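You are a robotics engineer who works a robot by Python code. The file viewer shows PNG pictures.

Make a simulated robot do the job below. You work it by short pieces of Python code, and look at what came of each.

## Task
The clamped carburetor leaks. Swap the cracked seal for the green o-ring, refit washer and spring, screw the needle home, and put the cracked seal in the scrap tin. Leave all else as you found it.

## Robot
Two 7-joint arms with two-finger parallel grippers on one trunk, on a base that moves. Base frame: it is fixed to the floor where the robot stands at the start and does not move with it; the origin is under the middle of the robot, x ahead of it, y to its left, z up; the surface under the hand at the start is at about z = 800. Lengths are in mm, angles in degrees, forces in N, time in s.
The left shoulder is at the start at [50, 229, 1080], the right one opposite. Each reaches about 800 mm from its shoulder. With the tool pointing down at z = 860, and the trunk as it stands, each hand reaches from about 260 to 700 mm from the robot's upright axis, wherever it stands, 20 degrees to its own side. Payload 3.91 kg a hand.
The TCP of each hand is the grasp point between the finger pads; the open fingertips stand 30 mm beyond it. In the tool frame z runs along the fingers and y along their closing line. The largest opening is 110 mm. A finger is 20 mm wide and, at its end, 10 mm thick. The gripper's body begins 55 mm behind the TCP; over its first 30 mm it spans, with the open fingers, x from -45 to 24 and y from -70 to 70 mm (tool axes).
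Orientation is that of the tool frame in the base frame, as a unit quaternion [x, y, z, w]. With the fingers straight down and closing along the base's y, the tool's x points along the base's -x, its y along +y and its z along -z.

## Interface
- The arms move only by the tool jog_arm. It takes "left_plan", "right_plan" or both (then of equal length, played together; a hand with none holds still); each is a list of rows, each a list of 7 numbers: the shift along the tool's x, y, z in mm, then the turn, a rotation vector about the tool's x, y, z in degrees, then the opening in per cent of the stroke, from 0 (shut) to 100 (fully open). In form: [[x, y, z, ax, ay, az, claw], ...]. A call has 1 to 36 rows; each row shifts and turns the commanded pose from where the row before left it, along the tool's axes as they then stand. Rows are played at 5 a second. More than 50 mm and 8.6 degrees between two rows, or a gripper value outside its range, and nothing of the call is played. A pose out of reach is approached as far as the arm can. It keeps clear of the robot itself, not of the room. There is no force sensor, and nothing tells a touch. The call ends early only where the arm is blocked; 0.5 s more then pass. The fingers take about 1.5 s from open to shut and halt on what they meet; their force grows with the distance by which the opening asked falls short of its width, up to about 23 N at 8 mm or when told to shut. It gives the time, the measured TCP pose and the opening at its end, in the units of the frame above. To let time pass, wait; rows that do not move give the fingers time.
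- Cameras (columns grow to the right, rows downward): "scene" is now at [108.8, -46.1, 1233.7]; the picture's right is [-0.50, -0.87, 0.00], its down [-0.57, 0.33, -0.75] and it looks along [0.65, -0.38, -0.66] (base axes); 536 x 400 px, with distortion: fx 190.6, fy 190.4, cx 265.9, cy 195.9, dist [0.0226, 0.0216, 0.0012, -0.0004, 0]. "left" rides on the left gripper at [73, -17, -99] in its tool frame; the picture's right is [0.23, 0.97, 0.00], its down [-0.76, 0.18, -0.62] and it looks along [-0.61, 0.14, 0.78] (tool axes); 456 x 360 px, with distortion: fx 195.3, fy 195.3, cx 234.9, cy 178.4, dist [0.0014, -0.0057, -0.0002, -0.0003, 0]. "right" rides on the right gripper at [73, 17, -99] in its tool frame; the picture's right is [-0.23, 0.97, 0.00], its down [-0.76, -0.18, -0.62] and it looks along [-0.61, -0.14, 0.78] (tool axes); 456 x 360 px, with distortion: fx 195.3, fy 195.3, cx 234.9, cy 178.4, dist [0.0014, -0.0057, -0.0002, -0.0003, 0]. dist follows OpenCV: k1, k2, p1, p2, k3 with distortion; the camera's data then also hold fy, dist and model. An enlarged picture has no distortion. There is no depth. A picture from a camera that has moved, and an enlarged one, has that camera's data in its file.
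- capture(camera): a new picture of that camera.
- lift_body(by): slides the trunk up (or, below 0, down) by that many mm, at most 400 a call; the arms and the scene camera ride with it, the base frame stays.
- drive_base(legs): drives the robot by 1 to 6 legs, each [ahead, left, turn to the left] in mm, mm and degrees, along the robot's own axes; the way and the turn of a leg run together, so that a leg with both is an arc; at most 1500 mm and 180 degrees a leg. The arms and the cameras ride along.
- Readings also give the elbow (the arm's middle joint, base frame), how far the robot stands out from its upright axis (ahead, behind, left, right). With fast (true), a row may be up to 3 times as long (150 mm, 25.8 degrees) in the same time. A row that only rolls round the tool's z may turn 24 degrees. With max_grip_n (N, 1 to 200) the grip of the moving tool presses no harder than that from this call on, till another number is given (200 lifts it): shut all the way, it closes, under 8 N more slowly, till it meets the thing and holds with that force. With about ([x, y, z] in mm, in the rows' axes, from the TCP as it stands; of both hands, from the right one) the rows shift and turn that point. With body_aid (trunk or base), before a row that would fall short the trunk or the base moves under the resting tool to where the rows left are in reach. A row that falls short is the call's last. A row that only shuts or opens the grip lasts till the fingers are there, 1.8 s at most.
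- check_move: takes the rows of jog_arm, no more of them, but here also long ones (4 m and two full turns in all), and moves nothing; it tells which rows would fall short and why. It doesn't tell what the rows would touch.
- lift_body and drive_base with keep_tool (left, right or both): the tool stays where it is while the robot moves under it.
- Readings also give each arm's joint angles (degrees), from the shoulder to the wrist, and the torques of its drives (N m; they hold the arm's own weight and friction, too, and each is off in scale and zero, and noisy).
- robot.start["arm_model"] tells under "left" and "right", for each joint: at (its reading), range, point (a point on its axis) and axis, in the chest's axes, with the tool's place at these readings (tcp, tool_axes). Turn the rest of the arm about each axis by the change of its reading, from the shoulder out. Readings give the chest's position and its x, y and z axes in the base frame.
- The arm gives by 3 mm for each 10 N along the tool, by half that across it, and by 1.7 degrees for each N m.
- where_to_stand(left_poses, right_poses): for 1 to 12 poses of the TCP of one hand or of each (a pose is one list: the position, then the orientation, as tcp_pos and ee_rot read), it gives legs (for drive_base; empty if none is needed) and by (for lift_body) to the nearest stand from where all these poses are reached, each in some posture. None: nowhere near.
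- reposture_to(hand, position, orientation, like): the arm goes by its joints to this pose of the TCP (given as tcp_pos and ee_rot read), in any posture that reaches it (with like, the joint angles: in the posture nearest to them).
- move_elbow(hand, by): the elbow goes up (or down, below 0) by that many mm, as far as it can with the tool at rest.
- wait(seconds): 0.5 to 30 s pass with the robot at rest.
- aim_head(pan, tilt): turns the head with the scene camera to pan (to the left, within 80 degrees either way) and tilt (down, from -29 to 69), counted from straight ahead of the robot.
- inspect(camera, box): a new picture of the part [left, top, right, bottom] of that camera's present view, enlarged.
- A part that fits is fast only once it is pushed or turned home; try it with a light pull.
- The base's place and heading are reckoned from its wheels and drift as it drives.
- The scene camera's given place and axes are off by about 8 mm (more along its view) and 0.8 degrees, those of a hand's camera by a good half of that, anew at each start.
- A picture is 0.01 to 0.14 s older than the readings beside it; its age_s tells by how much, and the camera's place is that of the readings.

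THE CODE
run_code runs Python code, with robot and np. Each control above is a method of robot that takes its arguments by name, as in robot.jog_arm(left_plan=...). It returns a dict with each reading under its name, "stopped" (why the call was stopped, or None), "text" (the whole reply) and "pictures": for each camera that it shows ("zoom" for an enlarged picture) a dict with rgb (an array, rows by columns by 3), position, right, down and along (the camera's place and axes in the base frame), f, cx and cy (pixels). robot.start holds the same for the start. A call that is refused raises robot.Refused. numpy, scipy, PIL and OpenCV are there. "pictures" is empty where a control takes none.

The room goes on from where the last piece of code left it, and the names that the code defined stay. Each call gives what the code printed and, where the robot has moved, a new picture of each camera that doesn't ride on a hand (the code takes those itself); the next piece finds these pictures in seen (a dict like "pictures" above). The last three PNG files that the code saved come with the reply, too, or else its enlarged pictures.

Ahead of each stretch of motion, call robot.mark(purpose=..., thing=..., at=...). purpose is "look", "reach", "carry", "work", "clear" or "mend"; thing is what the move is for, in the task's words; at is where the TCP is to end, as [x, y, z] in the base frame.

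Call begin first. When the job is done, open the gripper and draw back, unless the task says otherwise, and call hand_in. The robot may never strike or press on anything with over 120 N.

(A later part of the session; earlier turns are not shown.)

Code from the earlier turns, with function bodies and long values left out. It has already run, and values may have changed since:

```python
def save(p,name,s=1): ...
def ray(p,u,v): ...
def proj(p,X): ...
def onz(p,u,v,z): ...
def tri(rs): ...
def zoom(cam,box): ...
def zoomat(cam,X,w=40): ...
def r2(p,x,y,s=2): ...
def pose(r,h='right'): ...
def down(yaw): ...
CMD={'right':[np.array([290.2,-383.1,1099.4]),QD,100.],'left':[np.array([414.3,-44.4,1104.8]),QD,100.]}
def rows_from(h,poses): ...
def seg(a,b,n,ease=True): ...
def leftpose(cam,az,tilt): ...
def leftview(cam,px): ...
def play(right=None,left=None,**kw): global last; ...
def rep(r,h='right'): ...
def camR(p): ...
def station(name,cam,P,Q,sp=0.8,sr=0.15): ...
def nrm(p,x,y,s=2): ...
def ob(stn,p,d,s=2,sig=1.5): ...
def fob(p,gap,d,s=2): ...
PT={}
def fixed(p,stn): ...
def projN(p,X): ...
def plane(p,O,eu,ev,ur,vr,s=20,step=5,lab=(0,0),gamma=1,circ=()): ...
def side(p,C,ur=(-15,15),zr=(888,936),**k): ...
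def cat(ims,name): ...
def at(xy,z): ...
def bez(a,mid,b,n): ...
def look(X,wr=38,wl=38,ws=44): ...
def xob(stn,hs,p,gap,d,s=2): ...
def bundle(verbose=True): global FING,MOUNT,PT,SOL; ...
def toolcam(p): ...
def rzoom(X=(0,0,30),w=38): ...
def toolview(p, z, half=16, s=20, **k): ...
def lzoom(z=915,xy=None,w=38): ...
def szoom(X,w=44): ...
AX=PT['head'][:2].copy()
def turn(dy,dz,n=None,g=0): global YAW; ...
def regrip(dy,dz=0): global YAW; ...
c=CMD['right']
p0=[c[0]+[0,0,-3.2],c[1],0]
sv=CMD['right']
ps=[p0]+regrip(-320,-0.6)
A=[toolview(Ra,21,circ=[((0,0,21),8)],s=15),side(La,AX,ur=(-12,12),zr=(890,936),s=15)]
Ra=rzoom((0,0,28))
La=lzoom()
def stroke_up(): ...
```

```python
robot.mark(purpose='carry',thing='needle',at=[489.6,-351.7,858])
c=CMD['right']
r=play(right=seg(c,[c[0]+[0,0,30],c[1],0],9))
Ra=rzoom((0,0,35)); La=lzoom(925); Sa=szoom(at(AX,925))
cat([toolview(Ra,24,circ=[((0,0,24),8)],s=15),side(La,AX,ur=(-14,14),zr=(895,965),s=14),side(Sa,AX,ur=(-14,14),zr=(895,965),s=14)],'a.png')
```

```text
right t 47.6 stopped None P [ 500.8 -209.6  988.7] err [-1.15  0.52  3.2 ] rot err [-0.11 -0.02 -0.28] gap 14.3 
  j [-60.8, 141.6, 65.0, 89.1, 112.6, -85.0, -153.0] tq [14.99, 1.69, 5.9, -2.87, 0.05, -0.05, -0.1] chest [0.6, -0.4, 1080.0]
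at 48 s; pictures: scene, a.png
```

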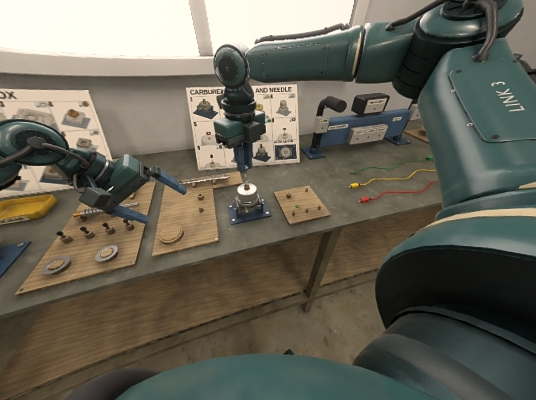

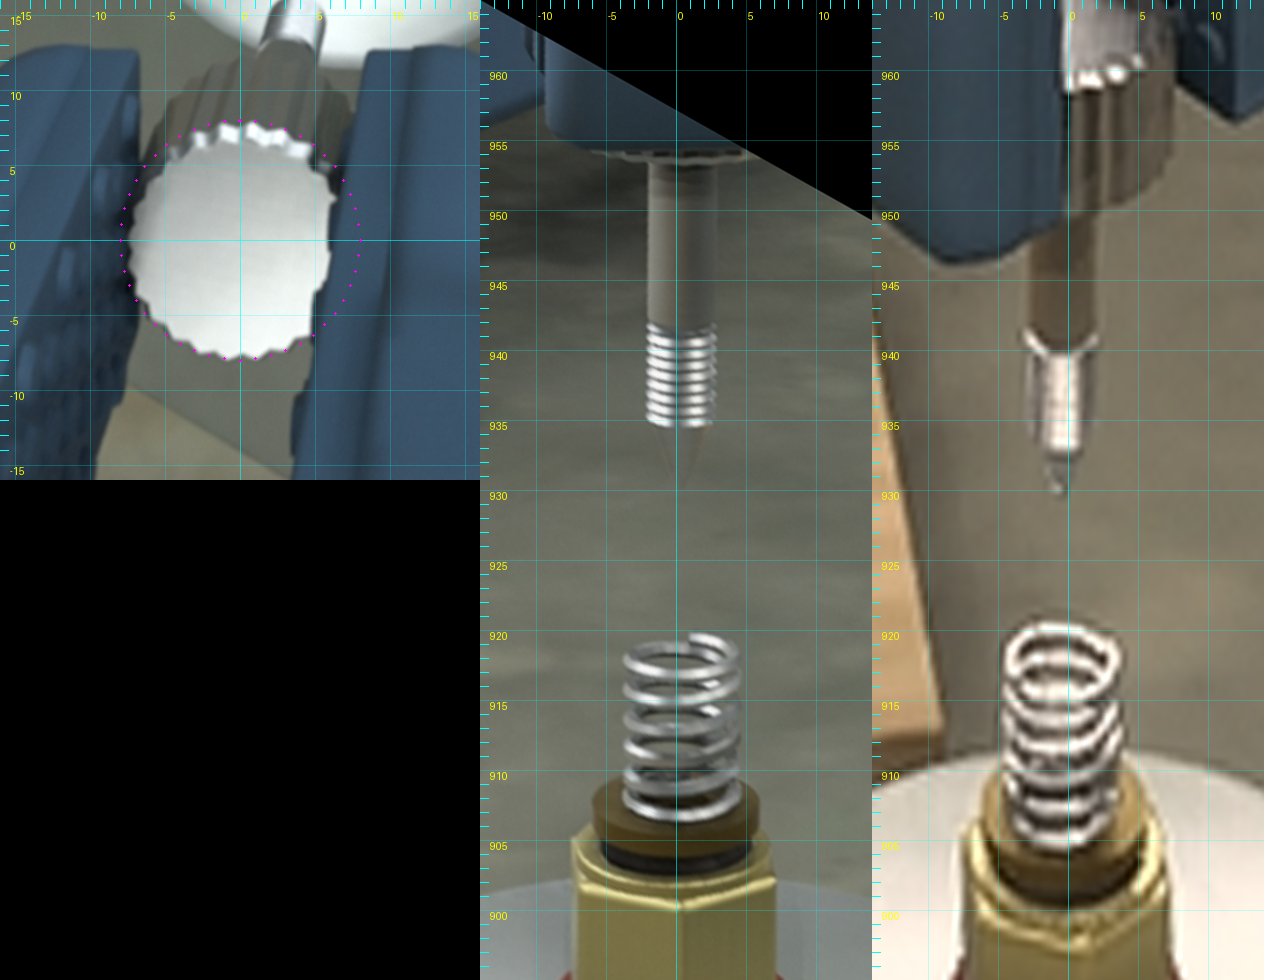

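```python
CMD['right'][0]=CMD['right'][0]+[0,0,2.9]
c=CMD['right']; H=PT['holder'].copy()
ps=bez(c,at(H,995),[at(H,890),down(135),0],14); YAW=135
print(robot.check_move(right_plan=rows_from('right',ps))['text'])
r=play(right=ps)
Ra=rzoom((0,0,50)); Sa=szoom(H+[0,0,10])
Rf=robot.capture(camera='right')['pictures']['right']; save(Rf,'c.png',2)
save(Ra,'b.png',2)
cat([toolview(Ra,58.3,s=20),side(Sa,H,ur=(-14,14),zr=(805,870),s=14)],'a.png')
```

```text
every row is in reach
right t 50.9 stopped None P [ 488.7 -350.3  888.4] err [-0.95  1.37 -1.6 ] rot err [-0.   -0.   -0.18] gap 14.3 
  j [-55.9, 129.0, 39.7, 91.4, 111.6, -68.3, -107.8] tq [11.97, 3.87, 5.42, -2.75, -0.08, 0.08, -0.03] chest [0.5, -0.4, 1080.0]
at 51 s; pictures: scene, c.png, b.png, a.png
```

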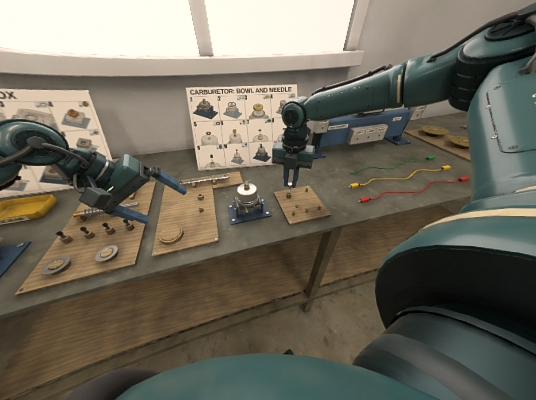

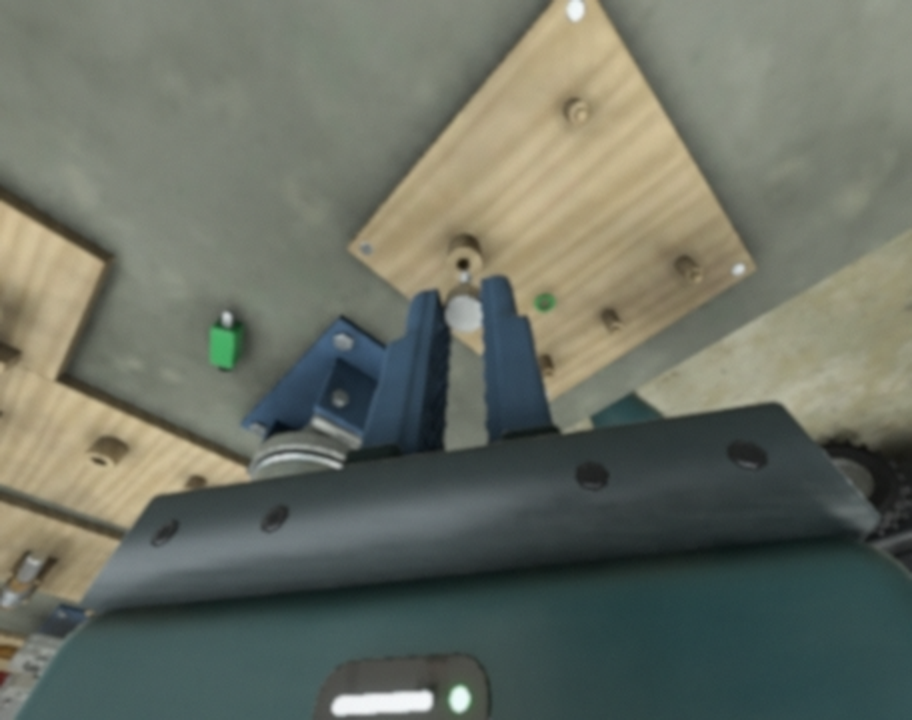

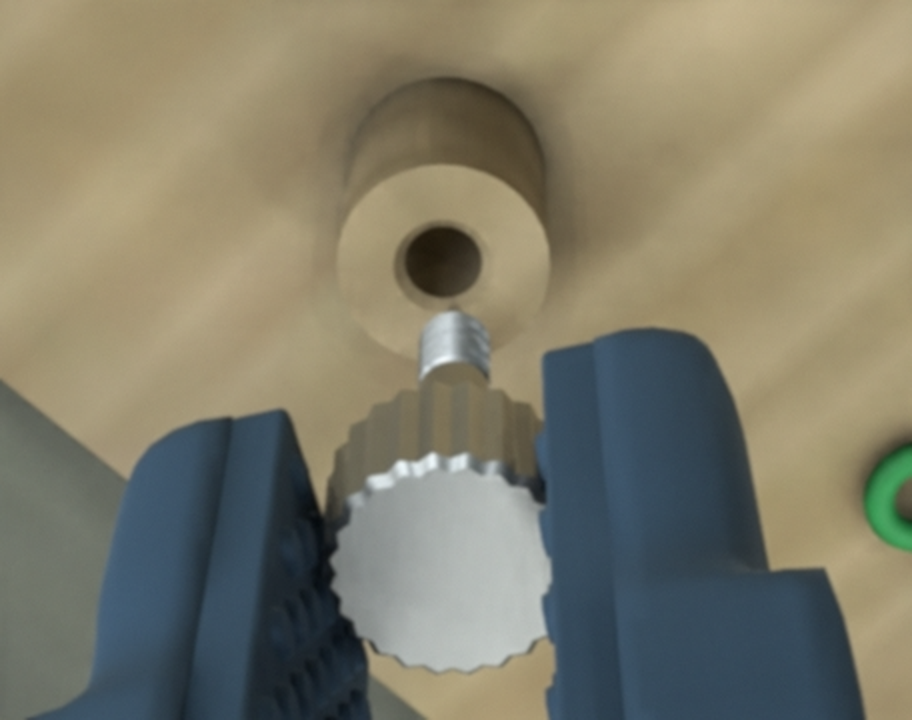

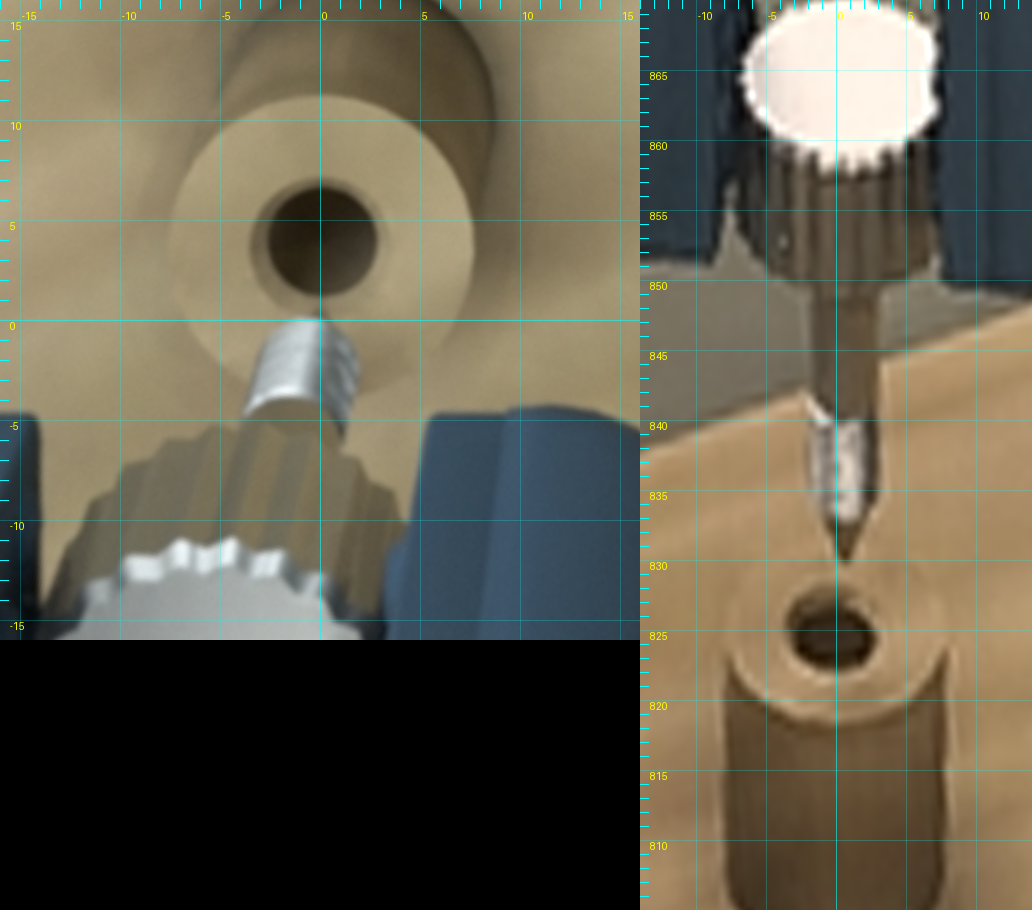

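```python
Rb=zoom('right',[255,0,330,70]); save(Rb,'a.png',2)
Rc=zoom('right',[260,110,385,195]); save(Rc,'b.png',2)
Rd=zoom('right',[150,110,230,185]); save(Rd,'c.png',2)
```

```text
at 51 s; pictures: a.png, b.png, c.png
```

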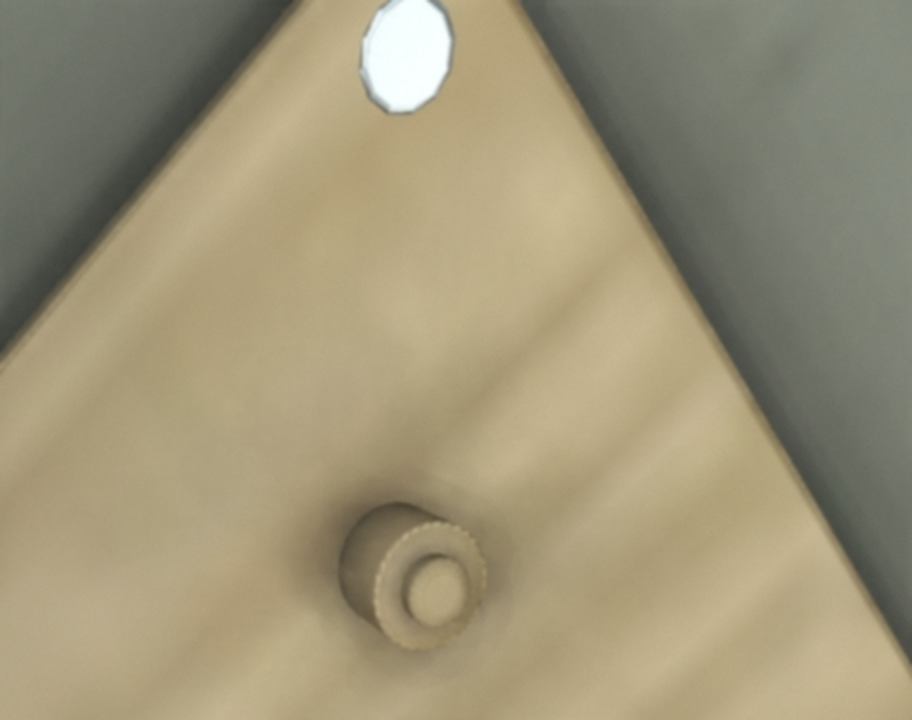

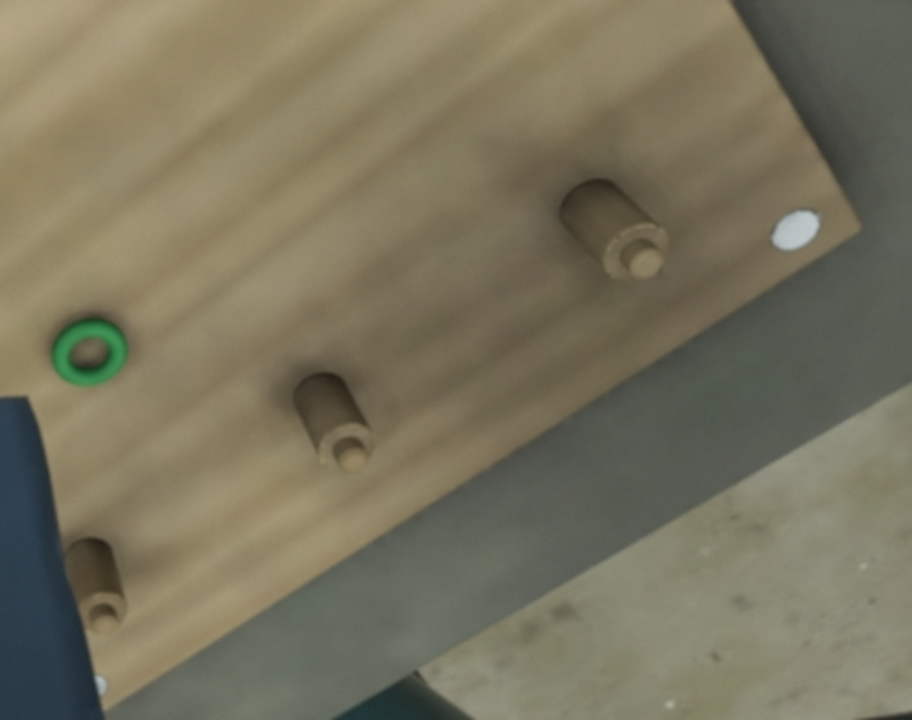

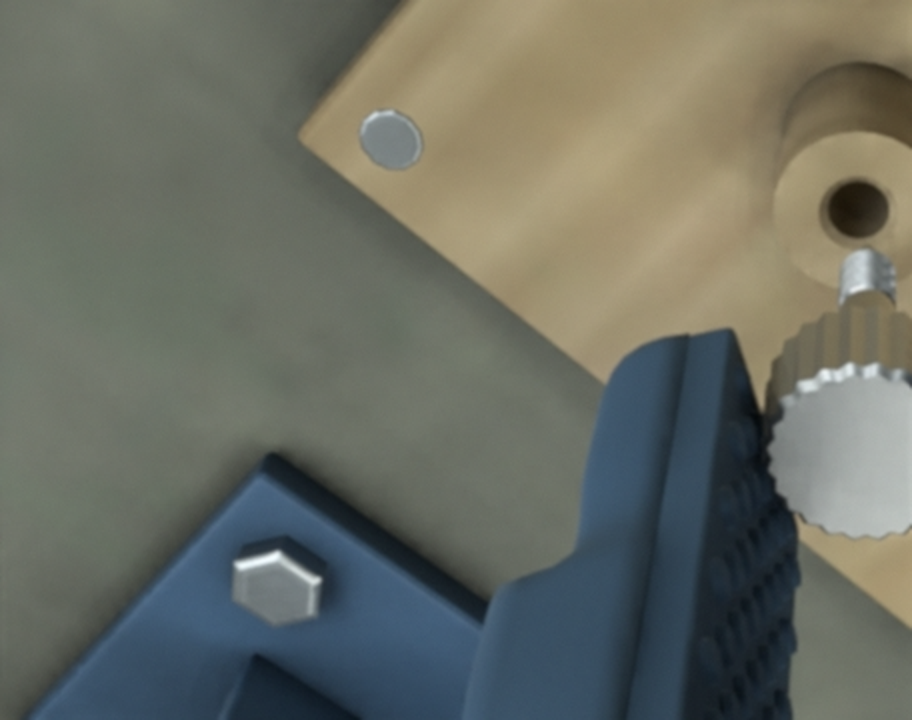

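```python
station('r3','right',CMD['right'][0]+[-.4,.6,-.8],CMD['right'][1],1.0,0.2)
ob('r3',Ra,dict(holder=(442,266)),sig=2); ob('r3',Rb,dict(scrFR=(407,54),peg4=(438,593)),sig=2)
ob('r3',Rc,dict(oring=(90,352),peg3=(645,262),peg2=(353,459),peg1=(104,623),scrNR=(795,230)))
ob('r3',Rd,dict(scrFL=(391,139),bFR=(276,587)),sig=2)
fob(Ra,14.3,{(1,-1):(284,408),(1,1):(544,353)})
bundle()
P,Q=SOL['r3'][:2]; print('holder in tool',Q.inv().apply(PT['holder']-P), 'vertical',Q.inv().apply([0,0,-1]))
print('tip',[onz(toolcam(Ra),452/2,303/2,z) for z in (57.3,58.3)],'head',onz(toolcam(Ra),443/2,570/2,22.8))
```

```text
rms 0.43476101758351987 mounts [ 1.3   2.15  1.42 -0.09  0.08  0.09] [ 1.13  2.59 -1.92 -0.3  -0.09  0.2 ] finger [-0.38  0.92 -0.  ]
s [ 0.61 -4.78 -3.75 -0.12 -0.37  0.62]
r0 [-0.19 -0.13  0.01 -0.03  0.   -0.  ]
l0 [-0.11 -0.17 -0.16 -0.07  0.07  0.01]
r1 [ 0.47  0.15 -0.45  0.13 -0.06 -0.17]
l1 [ 0.11  0.73  0.11  0.16 -0.2   0.03]
r2 [ 0.25 -0.17  0.63 -0.06  0.07  0.24]
r3 [-0.82 -0.12 -0.07 -0.02 -0.09 -0.15]
bFL [ 543.82 -166.7   808.55]
bFR [ 520.02 -268.36  808.54]
bNL [ 485.46 -152.93  808.54]
bNR [ 461.24 -254.33  808.55]
head [ 502.25 -210.28  929.37]
holder [ 489.83 -351.49  825.14]
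oring [ 439.35 -348.87  809.96]
peg1 [ 415.23 -318.47  824.85]
peg2 [ 405.22 -360.41  824.86]
peg3 [ 395.44 -401.36  824.85]
peg4 [ 483.15 -422.19  824.85]
scrFL [ 529.61 -327.1   808.53]
scrFR [ 501.58 -445.12  808.54]
scrNL [ 397.06 -295.63  808.54]
scrNR [ 368.86 -413.62  808.54]
finger res [ 0.06 -0.01  0.09  0.09  0.06 -0.46 -0.1  -0.01 -0.4  -0.05  0.25  0.17
 -0.22 -0.11  0.28 -0.46 -0.27 -0.31  0.59  0.09 -0.02 -0.02 -0.25 -0.32
 -0.3  -0.56  0.05 -0.1 ]
holder in tool [ 1.12 -0.73 63.99] vertical [-0.  0.  1.]
tip [array([ 1.13,  0.13, 57.3 ]), array([ 0.66,  0.01, 58.3 ])] head [ 0.49 -0.32 22.8 ]
at 51 s; pictures: none, as the robot has not moved
```

```python
c=CMD['right']; a=[c[0]+c[1].apply([0.5,-0.7,3]),c[1],0]; b=[c[0]+c[1].apply([0.5,-0.7,19.5]),c[1],0]
r=play(right=seg(c,a,2,False)+seg(a,b,7))
Ra=rzoom((0,0,40)); Sa=szoom(H+[0,0,10]); H=PT['holder'].copy()
cat([toolview(Ra,22.8,s=20,half=20,circ=[((0.5,-0.3,22.8),7.6)]),side(Sa,H,ur=(-14,14),zr=(800,865),s=14)],'a.png')
```

```text
right t 52.9 stopped None P [ 488.3 -351.8  871.2] err [-2.2  -0.27  0.7 ] rot err [-0.11  0.04 -0.18] gap 14.3 
  j [-58.3, 129.6, 39.4, 90.7, 111.1, -66.2, -107.9] tq [13.03, 3.8, 5.92, -2.64, 0.07, 0.23, -0.03] chest [0.5, -0.5, 1080.0]
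at 53 s; pictures: scene, a.png
```

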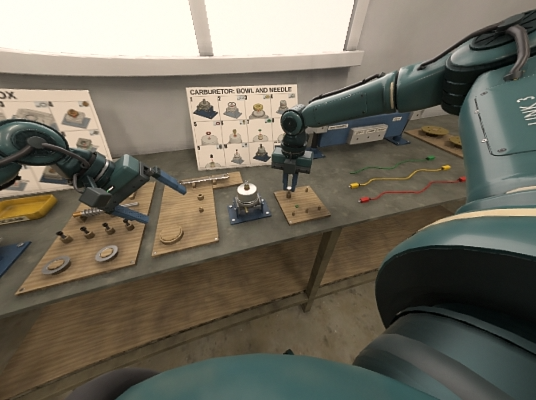

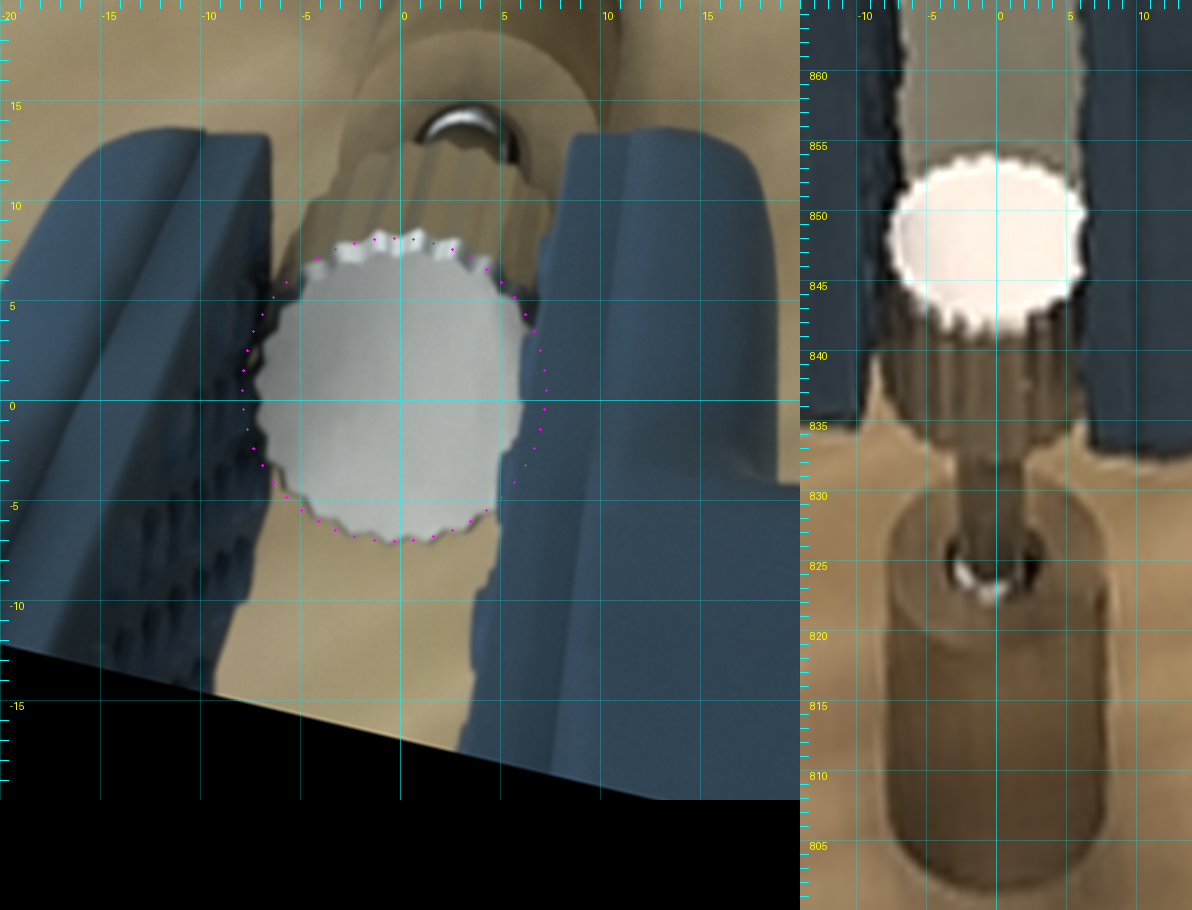

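```python
c=CMD['right']
r=play(right=seg(c,[c[0]+[0,0,-3.5],c[1],0],3))
Ra=rzoom((0,0,40)); Sa=szoom(H+[0,0,10])
cat([toolview(Ra,22.8,s=20,half=20,circ=[((0.5,-0.3,22.8),7.6)]),side(Sa,H,ur=(-14,14),zr=(800,865),s=14)],'a.png')
```

```text
right t 53.7 stopped None P [ 489.7 -351.9  868.7] err [-0.8  -0.37  1.7 ] rot err [ 0.11 -0.04 -0.18] gap 14.3 
  j [-58.5, 129.4, 39.3, 90.9, 110.9, -65.7, -107.9] tq [12.62, 3.47, 5.51, -2.59, -0.08, 0.11, -0.05] chest [0.6, -0.4, 1080.0]
at 54 s; pictures: scene, a.png
```

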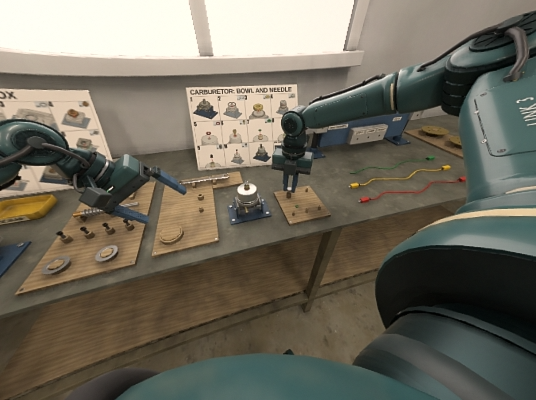

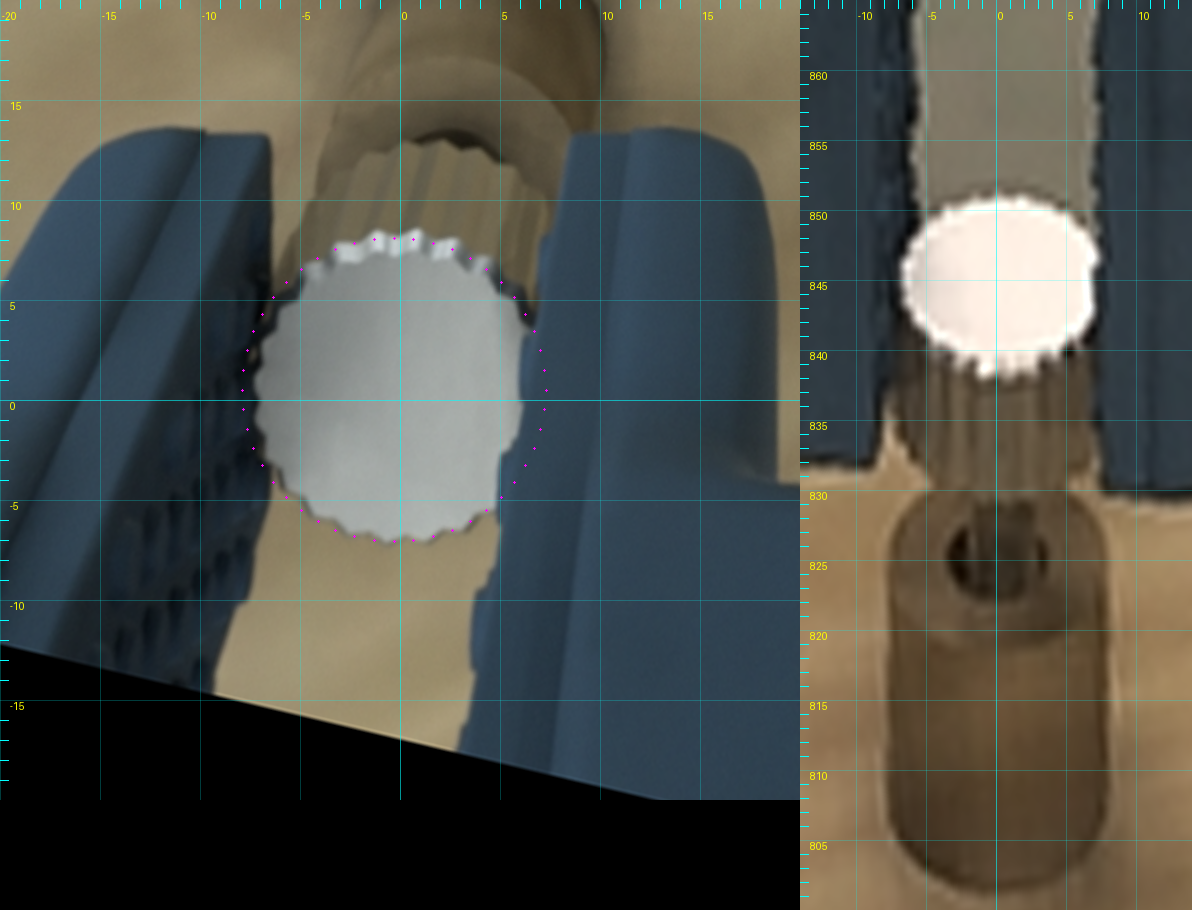

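```python
c=CMD['right']; AX=PT['head'][:2].copy()
robot.mark(purpose='clear',thing='needle',at=list(c[0]+[0,0,20]))
p1=[c[0]+[0,0,-0.6],c[1],0]; p2=[p1[0],c[1],22]; p3=[c[0]+[0,0,20],c[1],22]
r=play(right=[p1,p2]+seg(p2,p3,3))
Sa=szoom(H+[0,0,10]); A=side(Sa,H,ur=(-14,14),zr=(800,865),s=14)
def arc(a,b,top,n):
    # rise, cross, sink: cubic curve with upright ends
    out=seg(a,b,n); p0,p3=np.array(a[0],float),np.array(b[0],float); p1=at(p0,top); p2=at(p3,top)
    for i,o in enumerate(out):
        t=(i+1)/n; t=0.5*t+0.5*(3*t*t-2*t**3)
        o[0]=(1-t)**3*p0+3*t*(1-t)**2*p1+3*t*t*(1-t)*p2+t**3*p3
    return out
robot.mark(purpose='reach',thing='spring',at=list(at(AX,941.5)))
ps=arc(CMD['right'],[at(AX,954),down(102),16],1000,13); YAW=102
print(np.array([p[0] for p in ps]))
r=play(right=ps)
Ra=rzoom((0,0,40)); La=lzoom(915)
cat([A,toolview(Ra,35,s=20),side(La,AX,ur=(-18,18),zr=(890,936))],'a.png')
```

```text
right t 55.2 stopped None P [ 488.5 -352.8  886.8] err [-2.   -1.27 -0.2 ] rot err [-0.04 -0.11 -0.13] gap 24.3 
  j [-56.1, 128.9, 39.6, 91.2, 111.6, -68.2, -108.2] tq [12.8, 3.18, 5.5, -2.05, 0.06, -0.01, -0.07] chest [0.5, -0.4, 1080.0]
[[ 490.57 -350.63  902.15]
 [ 490.88 -346.88  919.95]
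 [ 491.53 -339.07  938.09]
 [ 492.56 -326.74  954.57]
 [ 493.92 -310.32  967.9 ]
 [ 495.53 -291.05  977.15]
 [ 497.21 -270.76  982.  ]
 [ 498.82 -251.49  982.63]
 [ 500.18 -235.06  979.72]
 [ 501.21 -222.73  974.22]
 [ 501.86 -214.93  967.29]
 [ 502.17 -211.18  960.16]
 [ 502.25 -210.28  954.  ]]
right t 58.4 stopped None P [ 503.  -209.7  953.5] err [ 0.75  0.58 -0.5 ] rot err [-0.07 -0.09 -0.23] gap 17.8 
  j [-53.5, 146.9, 47.5, 90.6, 121.2, -72.0, -60.7] tq [14.49, 0.8, 4.92, -2.69, 0.03, -0.01, -0.11] chest [0.6, -0.4, 1079.0]
at 58 s; pictures: scene, a.png
```

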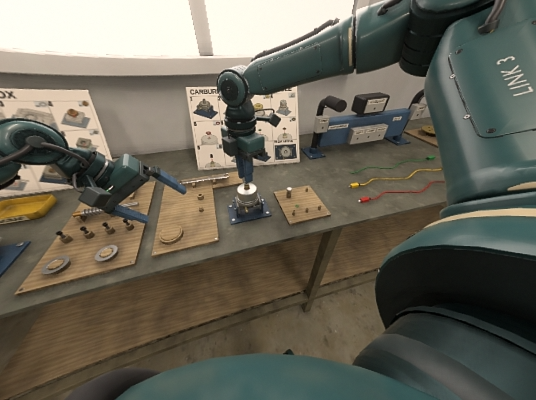

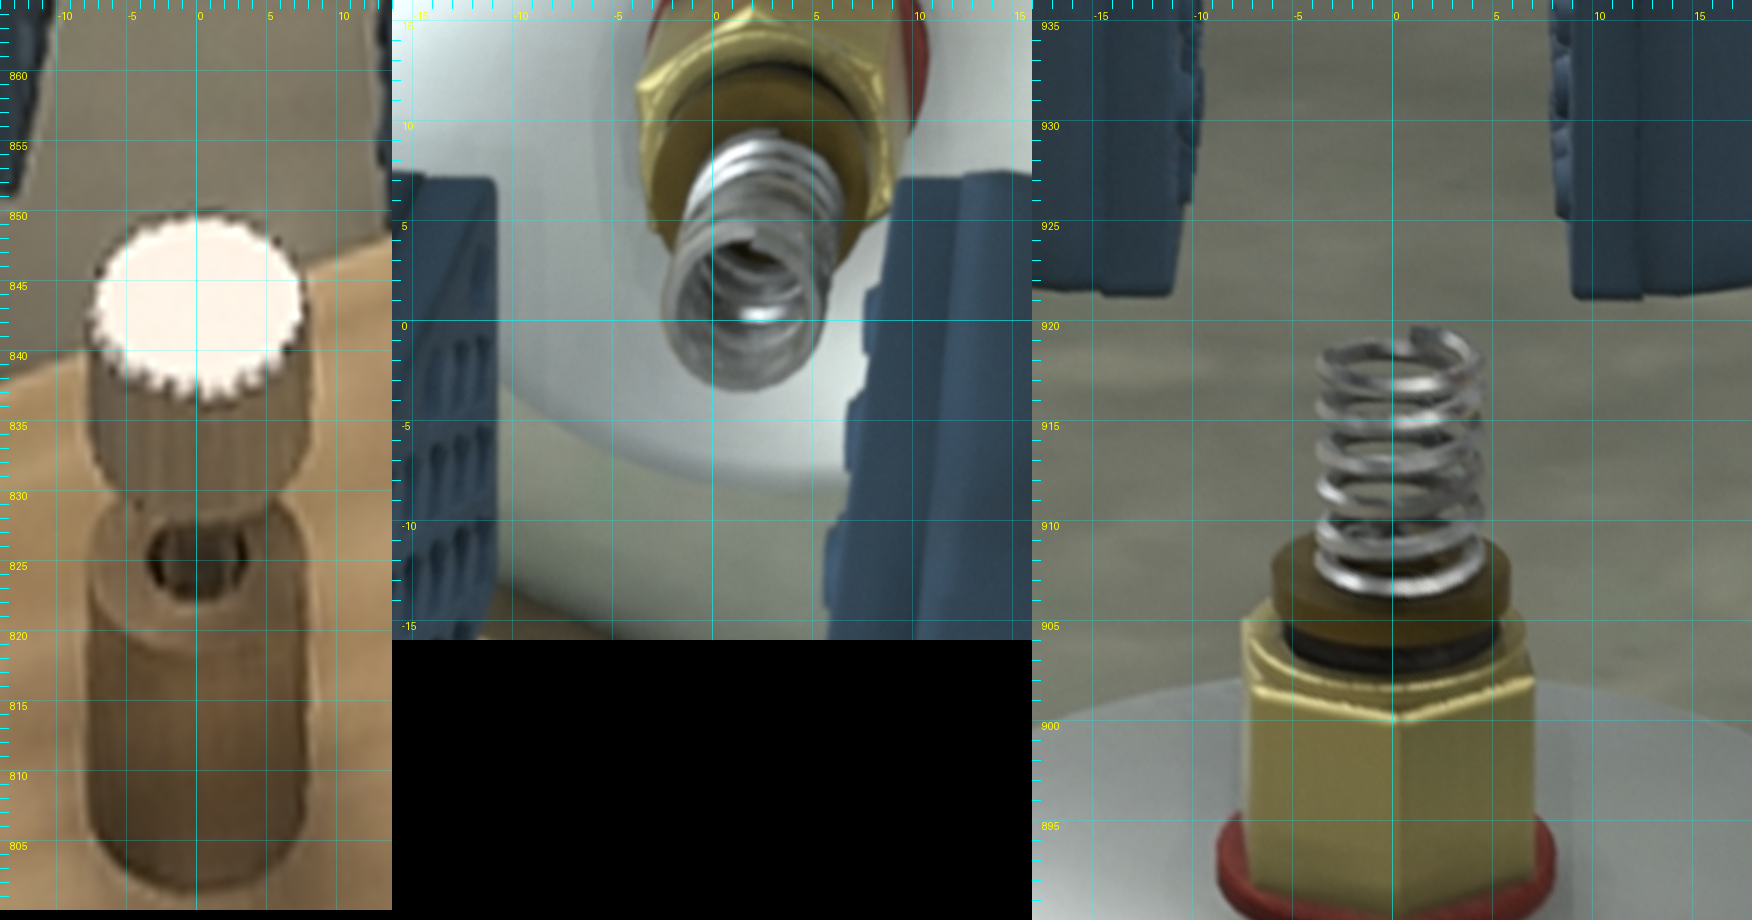

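```python
def mv(d,n,g=None,**kw):
    c=CMD['right']; return play(right=seg(c,[c[0]+c[1].apply(d),c[1],c[2] if g is None else g],n),**kw)
def seatview(z,name='a.png',circ=(),zr=(890,926),gam=0.8):
    global Ra,La
    Ra=rzoom((0,0,30)); La=lzoom(910)
    cat([toolview(Ra,z,s=25,circ=circ,half=15,gamma=gam),side(La,AX,ur=(-16,16),zr=zr,s=25,gamma=gam)],name)
r=mv([0,1.4,13.2],5,13)
seatview(23)
```

```text
right t 59.7 stopped None P [ 500.5 -210.   942.5] err [-0.38  0.57  1.7 ] rot err [-0.07 -0.09 -0.23] gap 14.5 
  j [-54.4, 146.5, 46.8, 91.7, 120.2, -70.2, -60.1] tq [13.7, 1.15, 5.02, -3.04, -0.05, 0.08, -0.01] chest [0.6, -0.4, 1079.0]
at 60 s; pictures: scene, a.png
```

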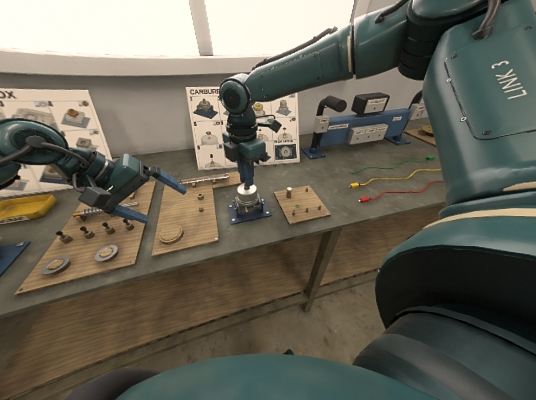

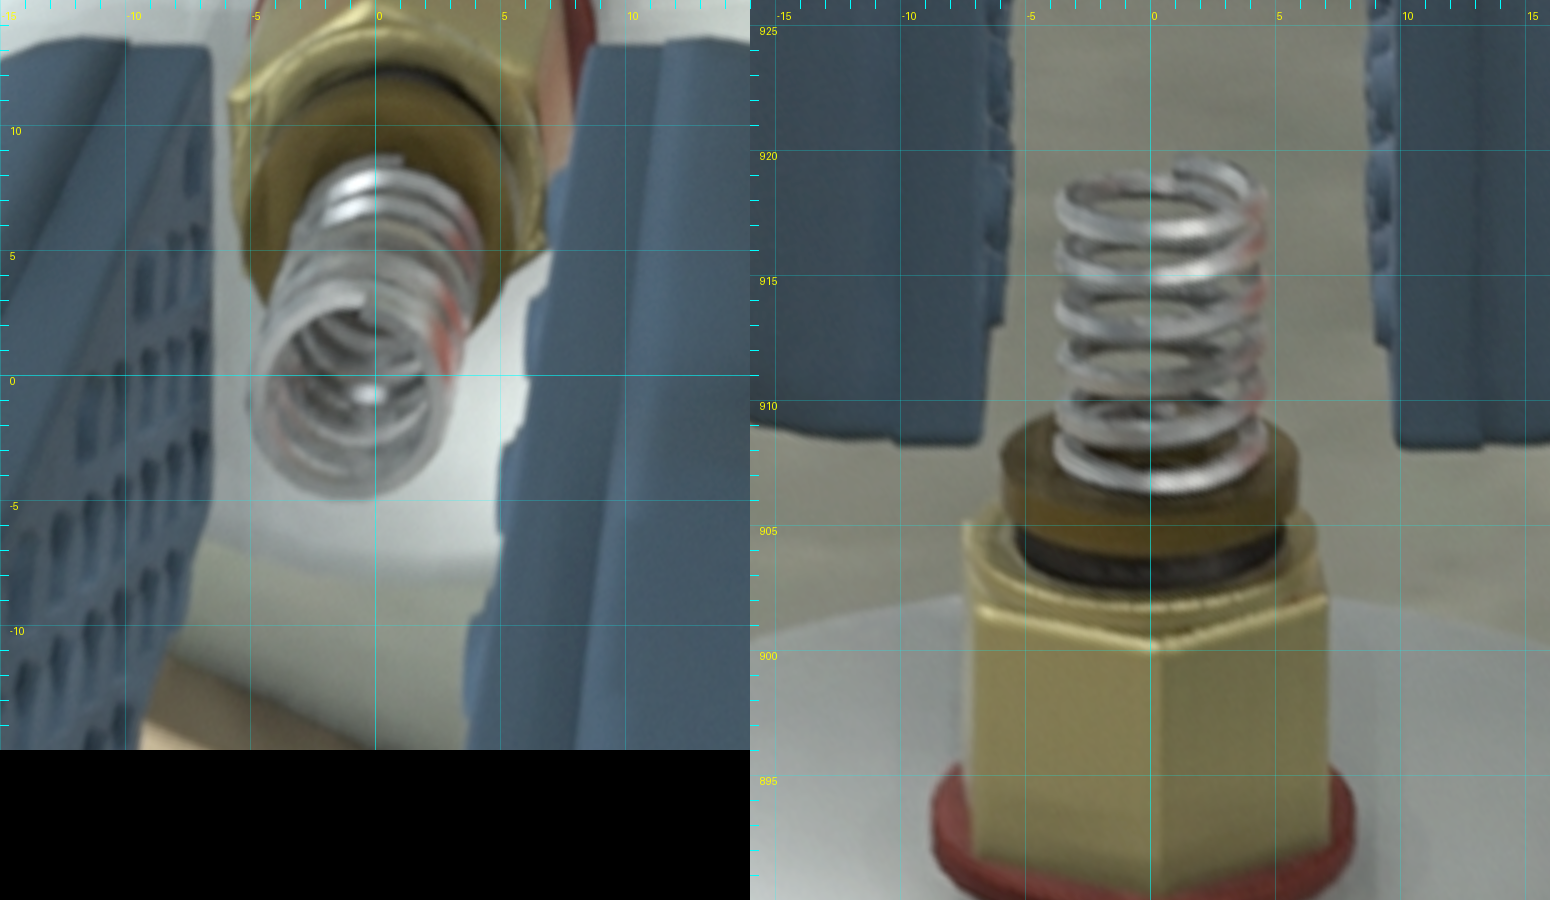

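```python
r=mv([-0.7,-1.0,0],2)
seatview(23)
```

```text
right t 60.2 stopped None P [ 501.9 -209.5  941.1] err [0.19 0.17 0.3 ] rot err [-0.07 -0.09 -0.23] gap 14.5 
  j [-54.6, 146.8, 46.9, 91.6, 120.2, -70.1, -60.0] tq [14.23, 1.59, 5.27, -2.97, 0.11, -0.05, -0.04] chest [0.6, -0.4, 1079.0]
at 60 s; pictures: scene, a.png
```

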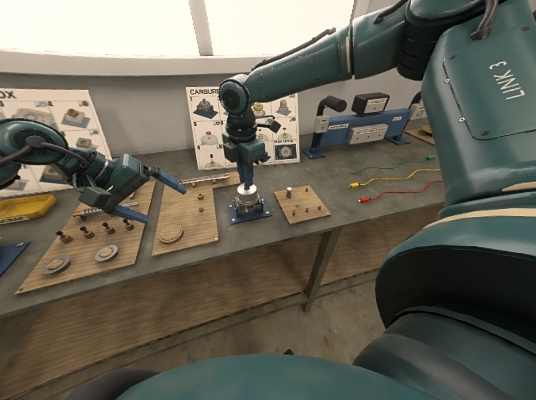

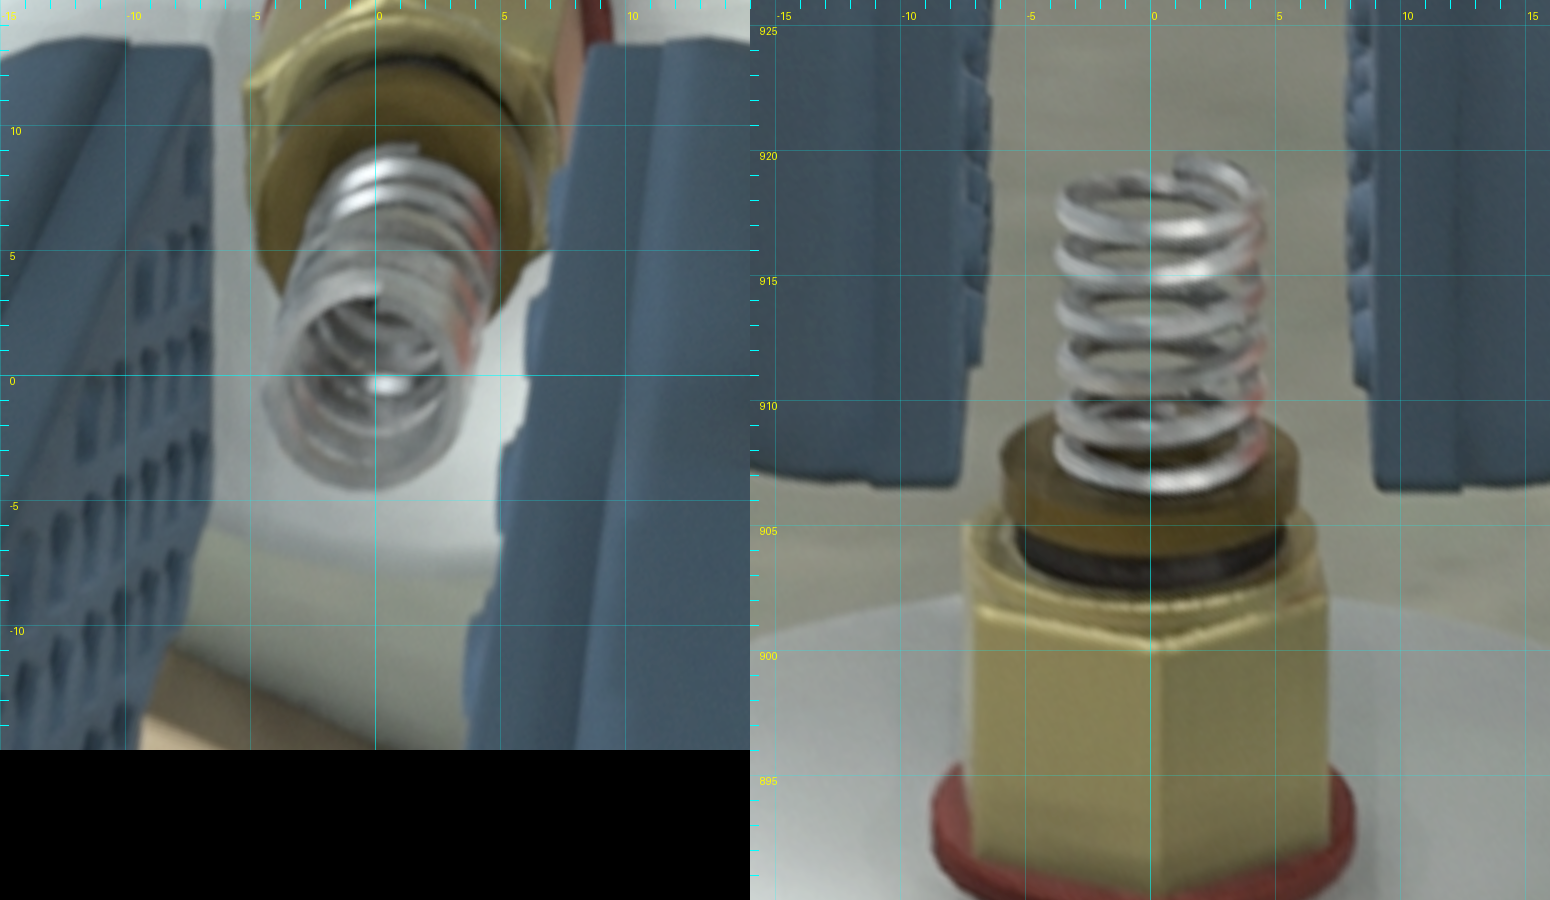

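```python
c=CMD['right']
r=play(right=[[c[0],c[1],0]],max_grip_n=6)
seatview(21.5)
```

```text
right t 60.9 stopped None P [ 501.9 -209.4  941.2] err [0.19 0.27 0.4 ] rot err [-0.07 -0.09 -0.23] gap 7.8 
  j [-54.6, 146.8, 46.9, 91.6, 120.2, -70.1, -60.0] tq [14.34, 1.18, 5.2, -3.07, 0.0, 0.05, -0.05] chest [0.6, -0.4, 1079.0]
at 61 s; pictures: scene, a.png
```

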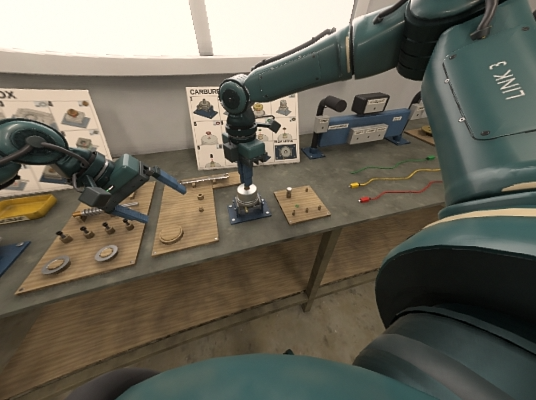

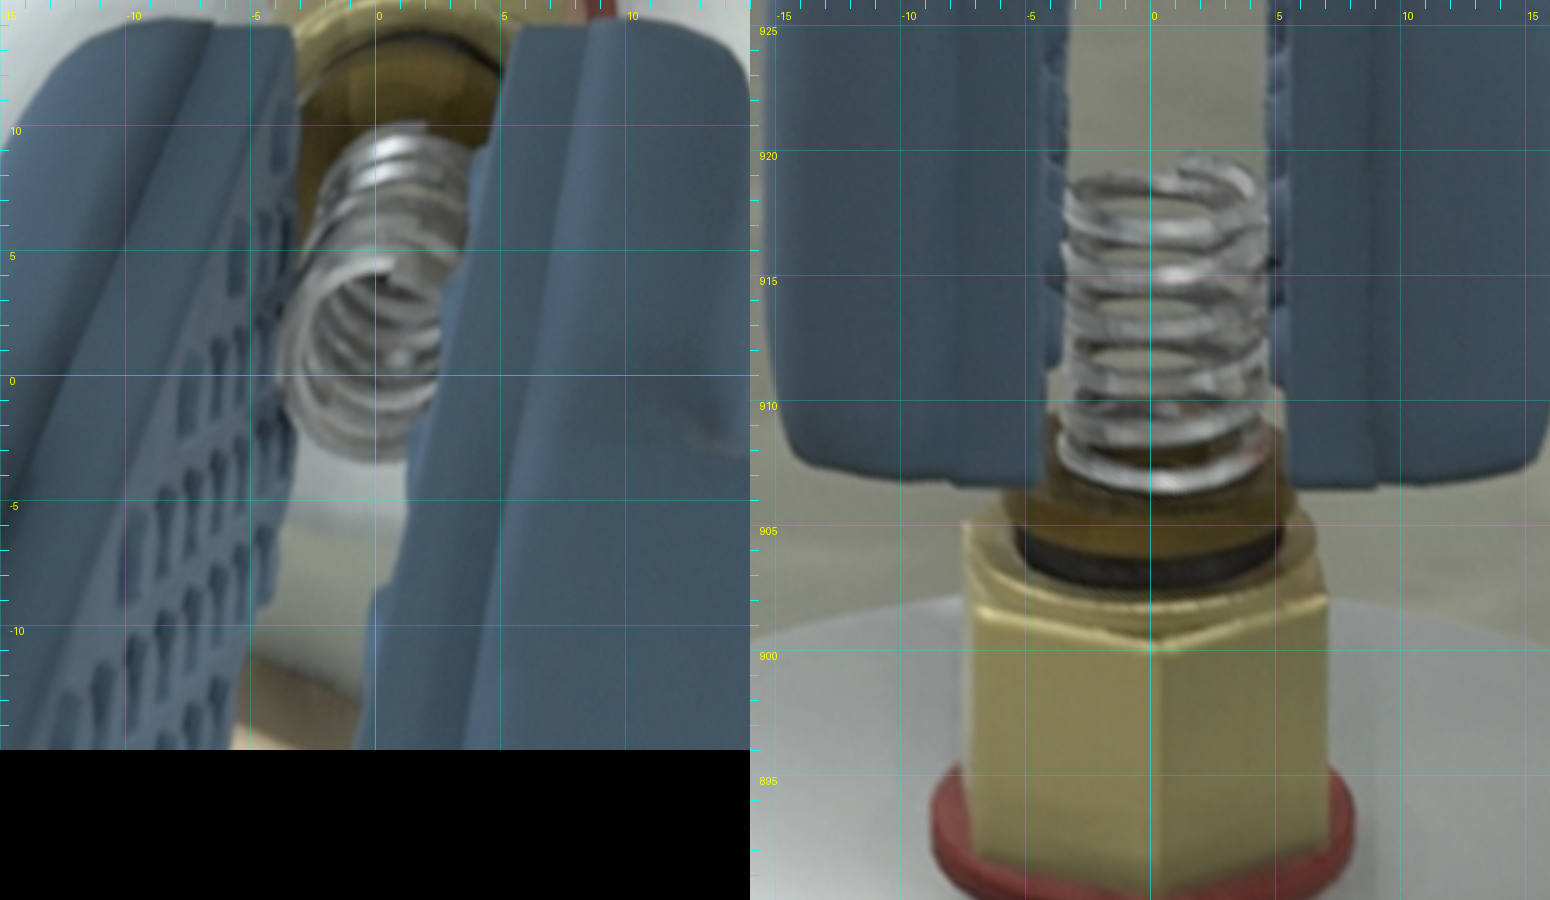

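```python
def carry(b,lift=12,top=985,n=14):
    c=CMD['right']; a=[c[0]+[0,0,lift],c[1],c[2]]
    pre=[[c[0]+[0,0,lift*k],c[1],c[2]] for k in (0.15,0.5,1)]
    return pre+arc(a,b,top,n)
K=PT['peg3'].copy(); q=down(135); YAW=135
tgt=at(K,K[2]+7+32.1)-q.apply([0.65,0.15,0])
robot.mark(purpose='carry',thing='spring',at=list(tgt-[0,0,10]))
r=play(right=carry([tgt,q,0],top=975))
def pegview(K,z,circ=(),gam=0.9,name='a.png'):
    global Ra,Sa
    Ra=rzoom((0,0,33)); Sa=szoom(K+[0,0,3])
    cat([toolview(Ra,z,s=25,circ=circ,half=15,gamma=gam),side(Sa,K,ur=(-14,14),zr=(K[2]-18,K[2]+20),s=22)],name)
pegview(K,39)
```

```text
right t 64.8 stopped None P [ 394.2 -399.8  863.7] err [-0.88  1.   -0.25] rot err [-0.11  0.04 -0.39] gap 7.8 
  j [-44.6, 107.3, 31.7, 109.2, 97.3, -72.8, -105.7] tq [9.07, 5.5, 5.99, -1.05, 0.02, -0.05, -0.04] chest [0.5, -0.4, 1079.0]
at 65 s; pictures: scene, a.png
```

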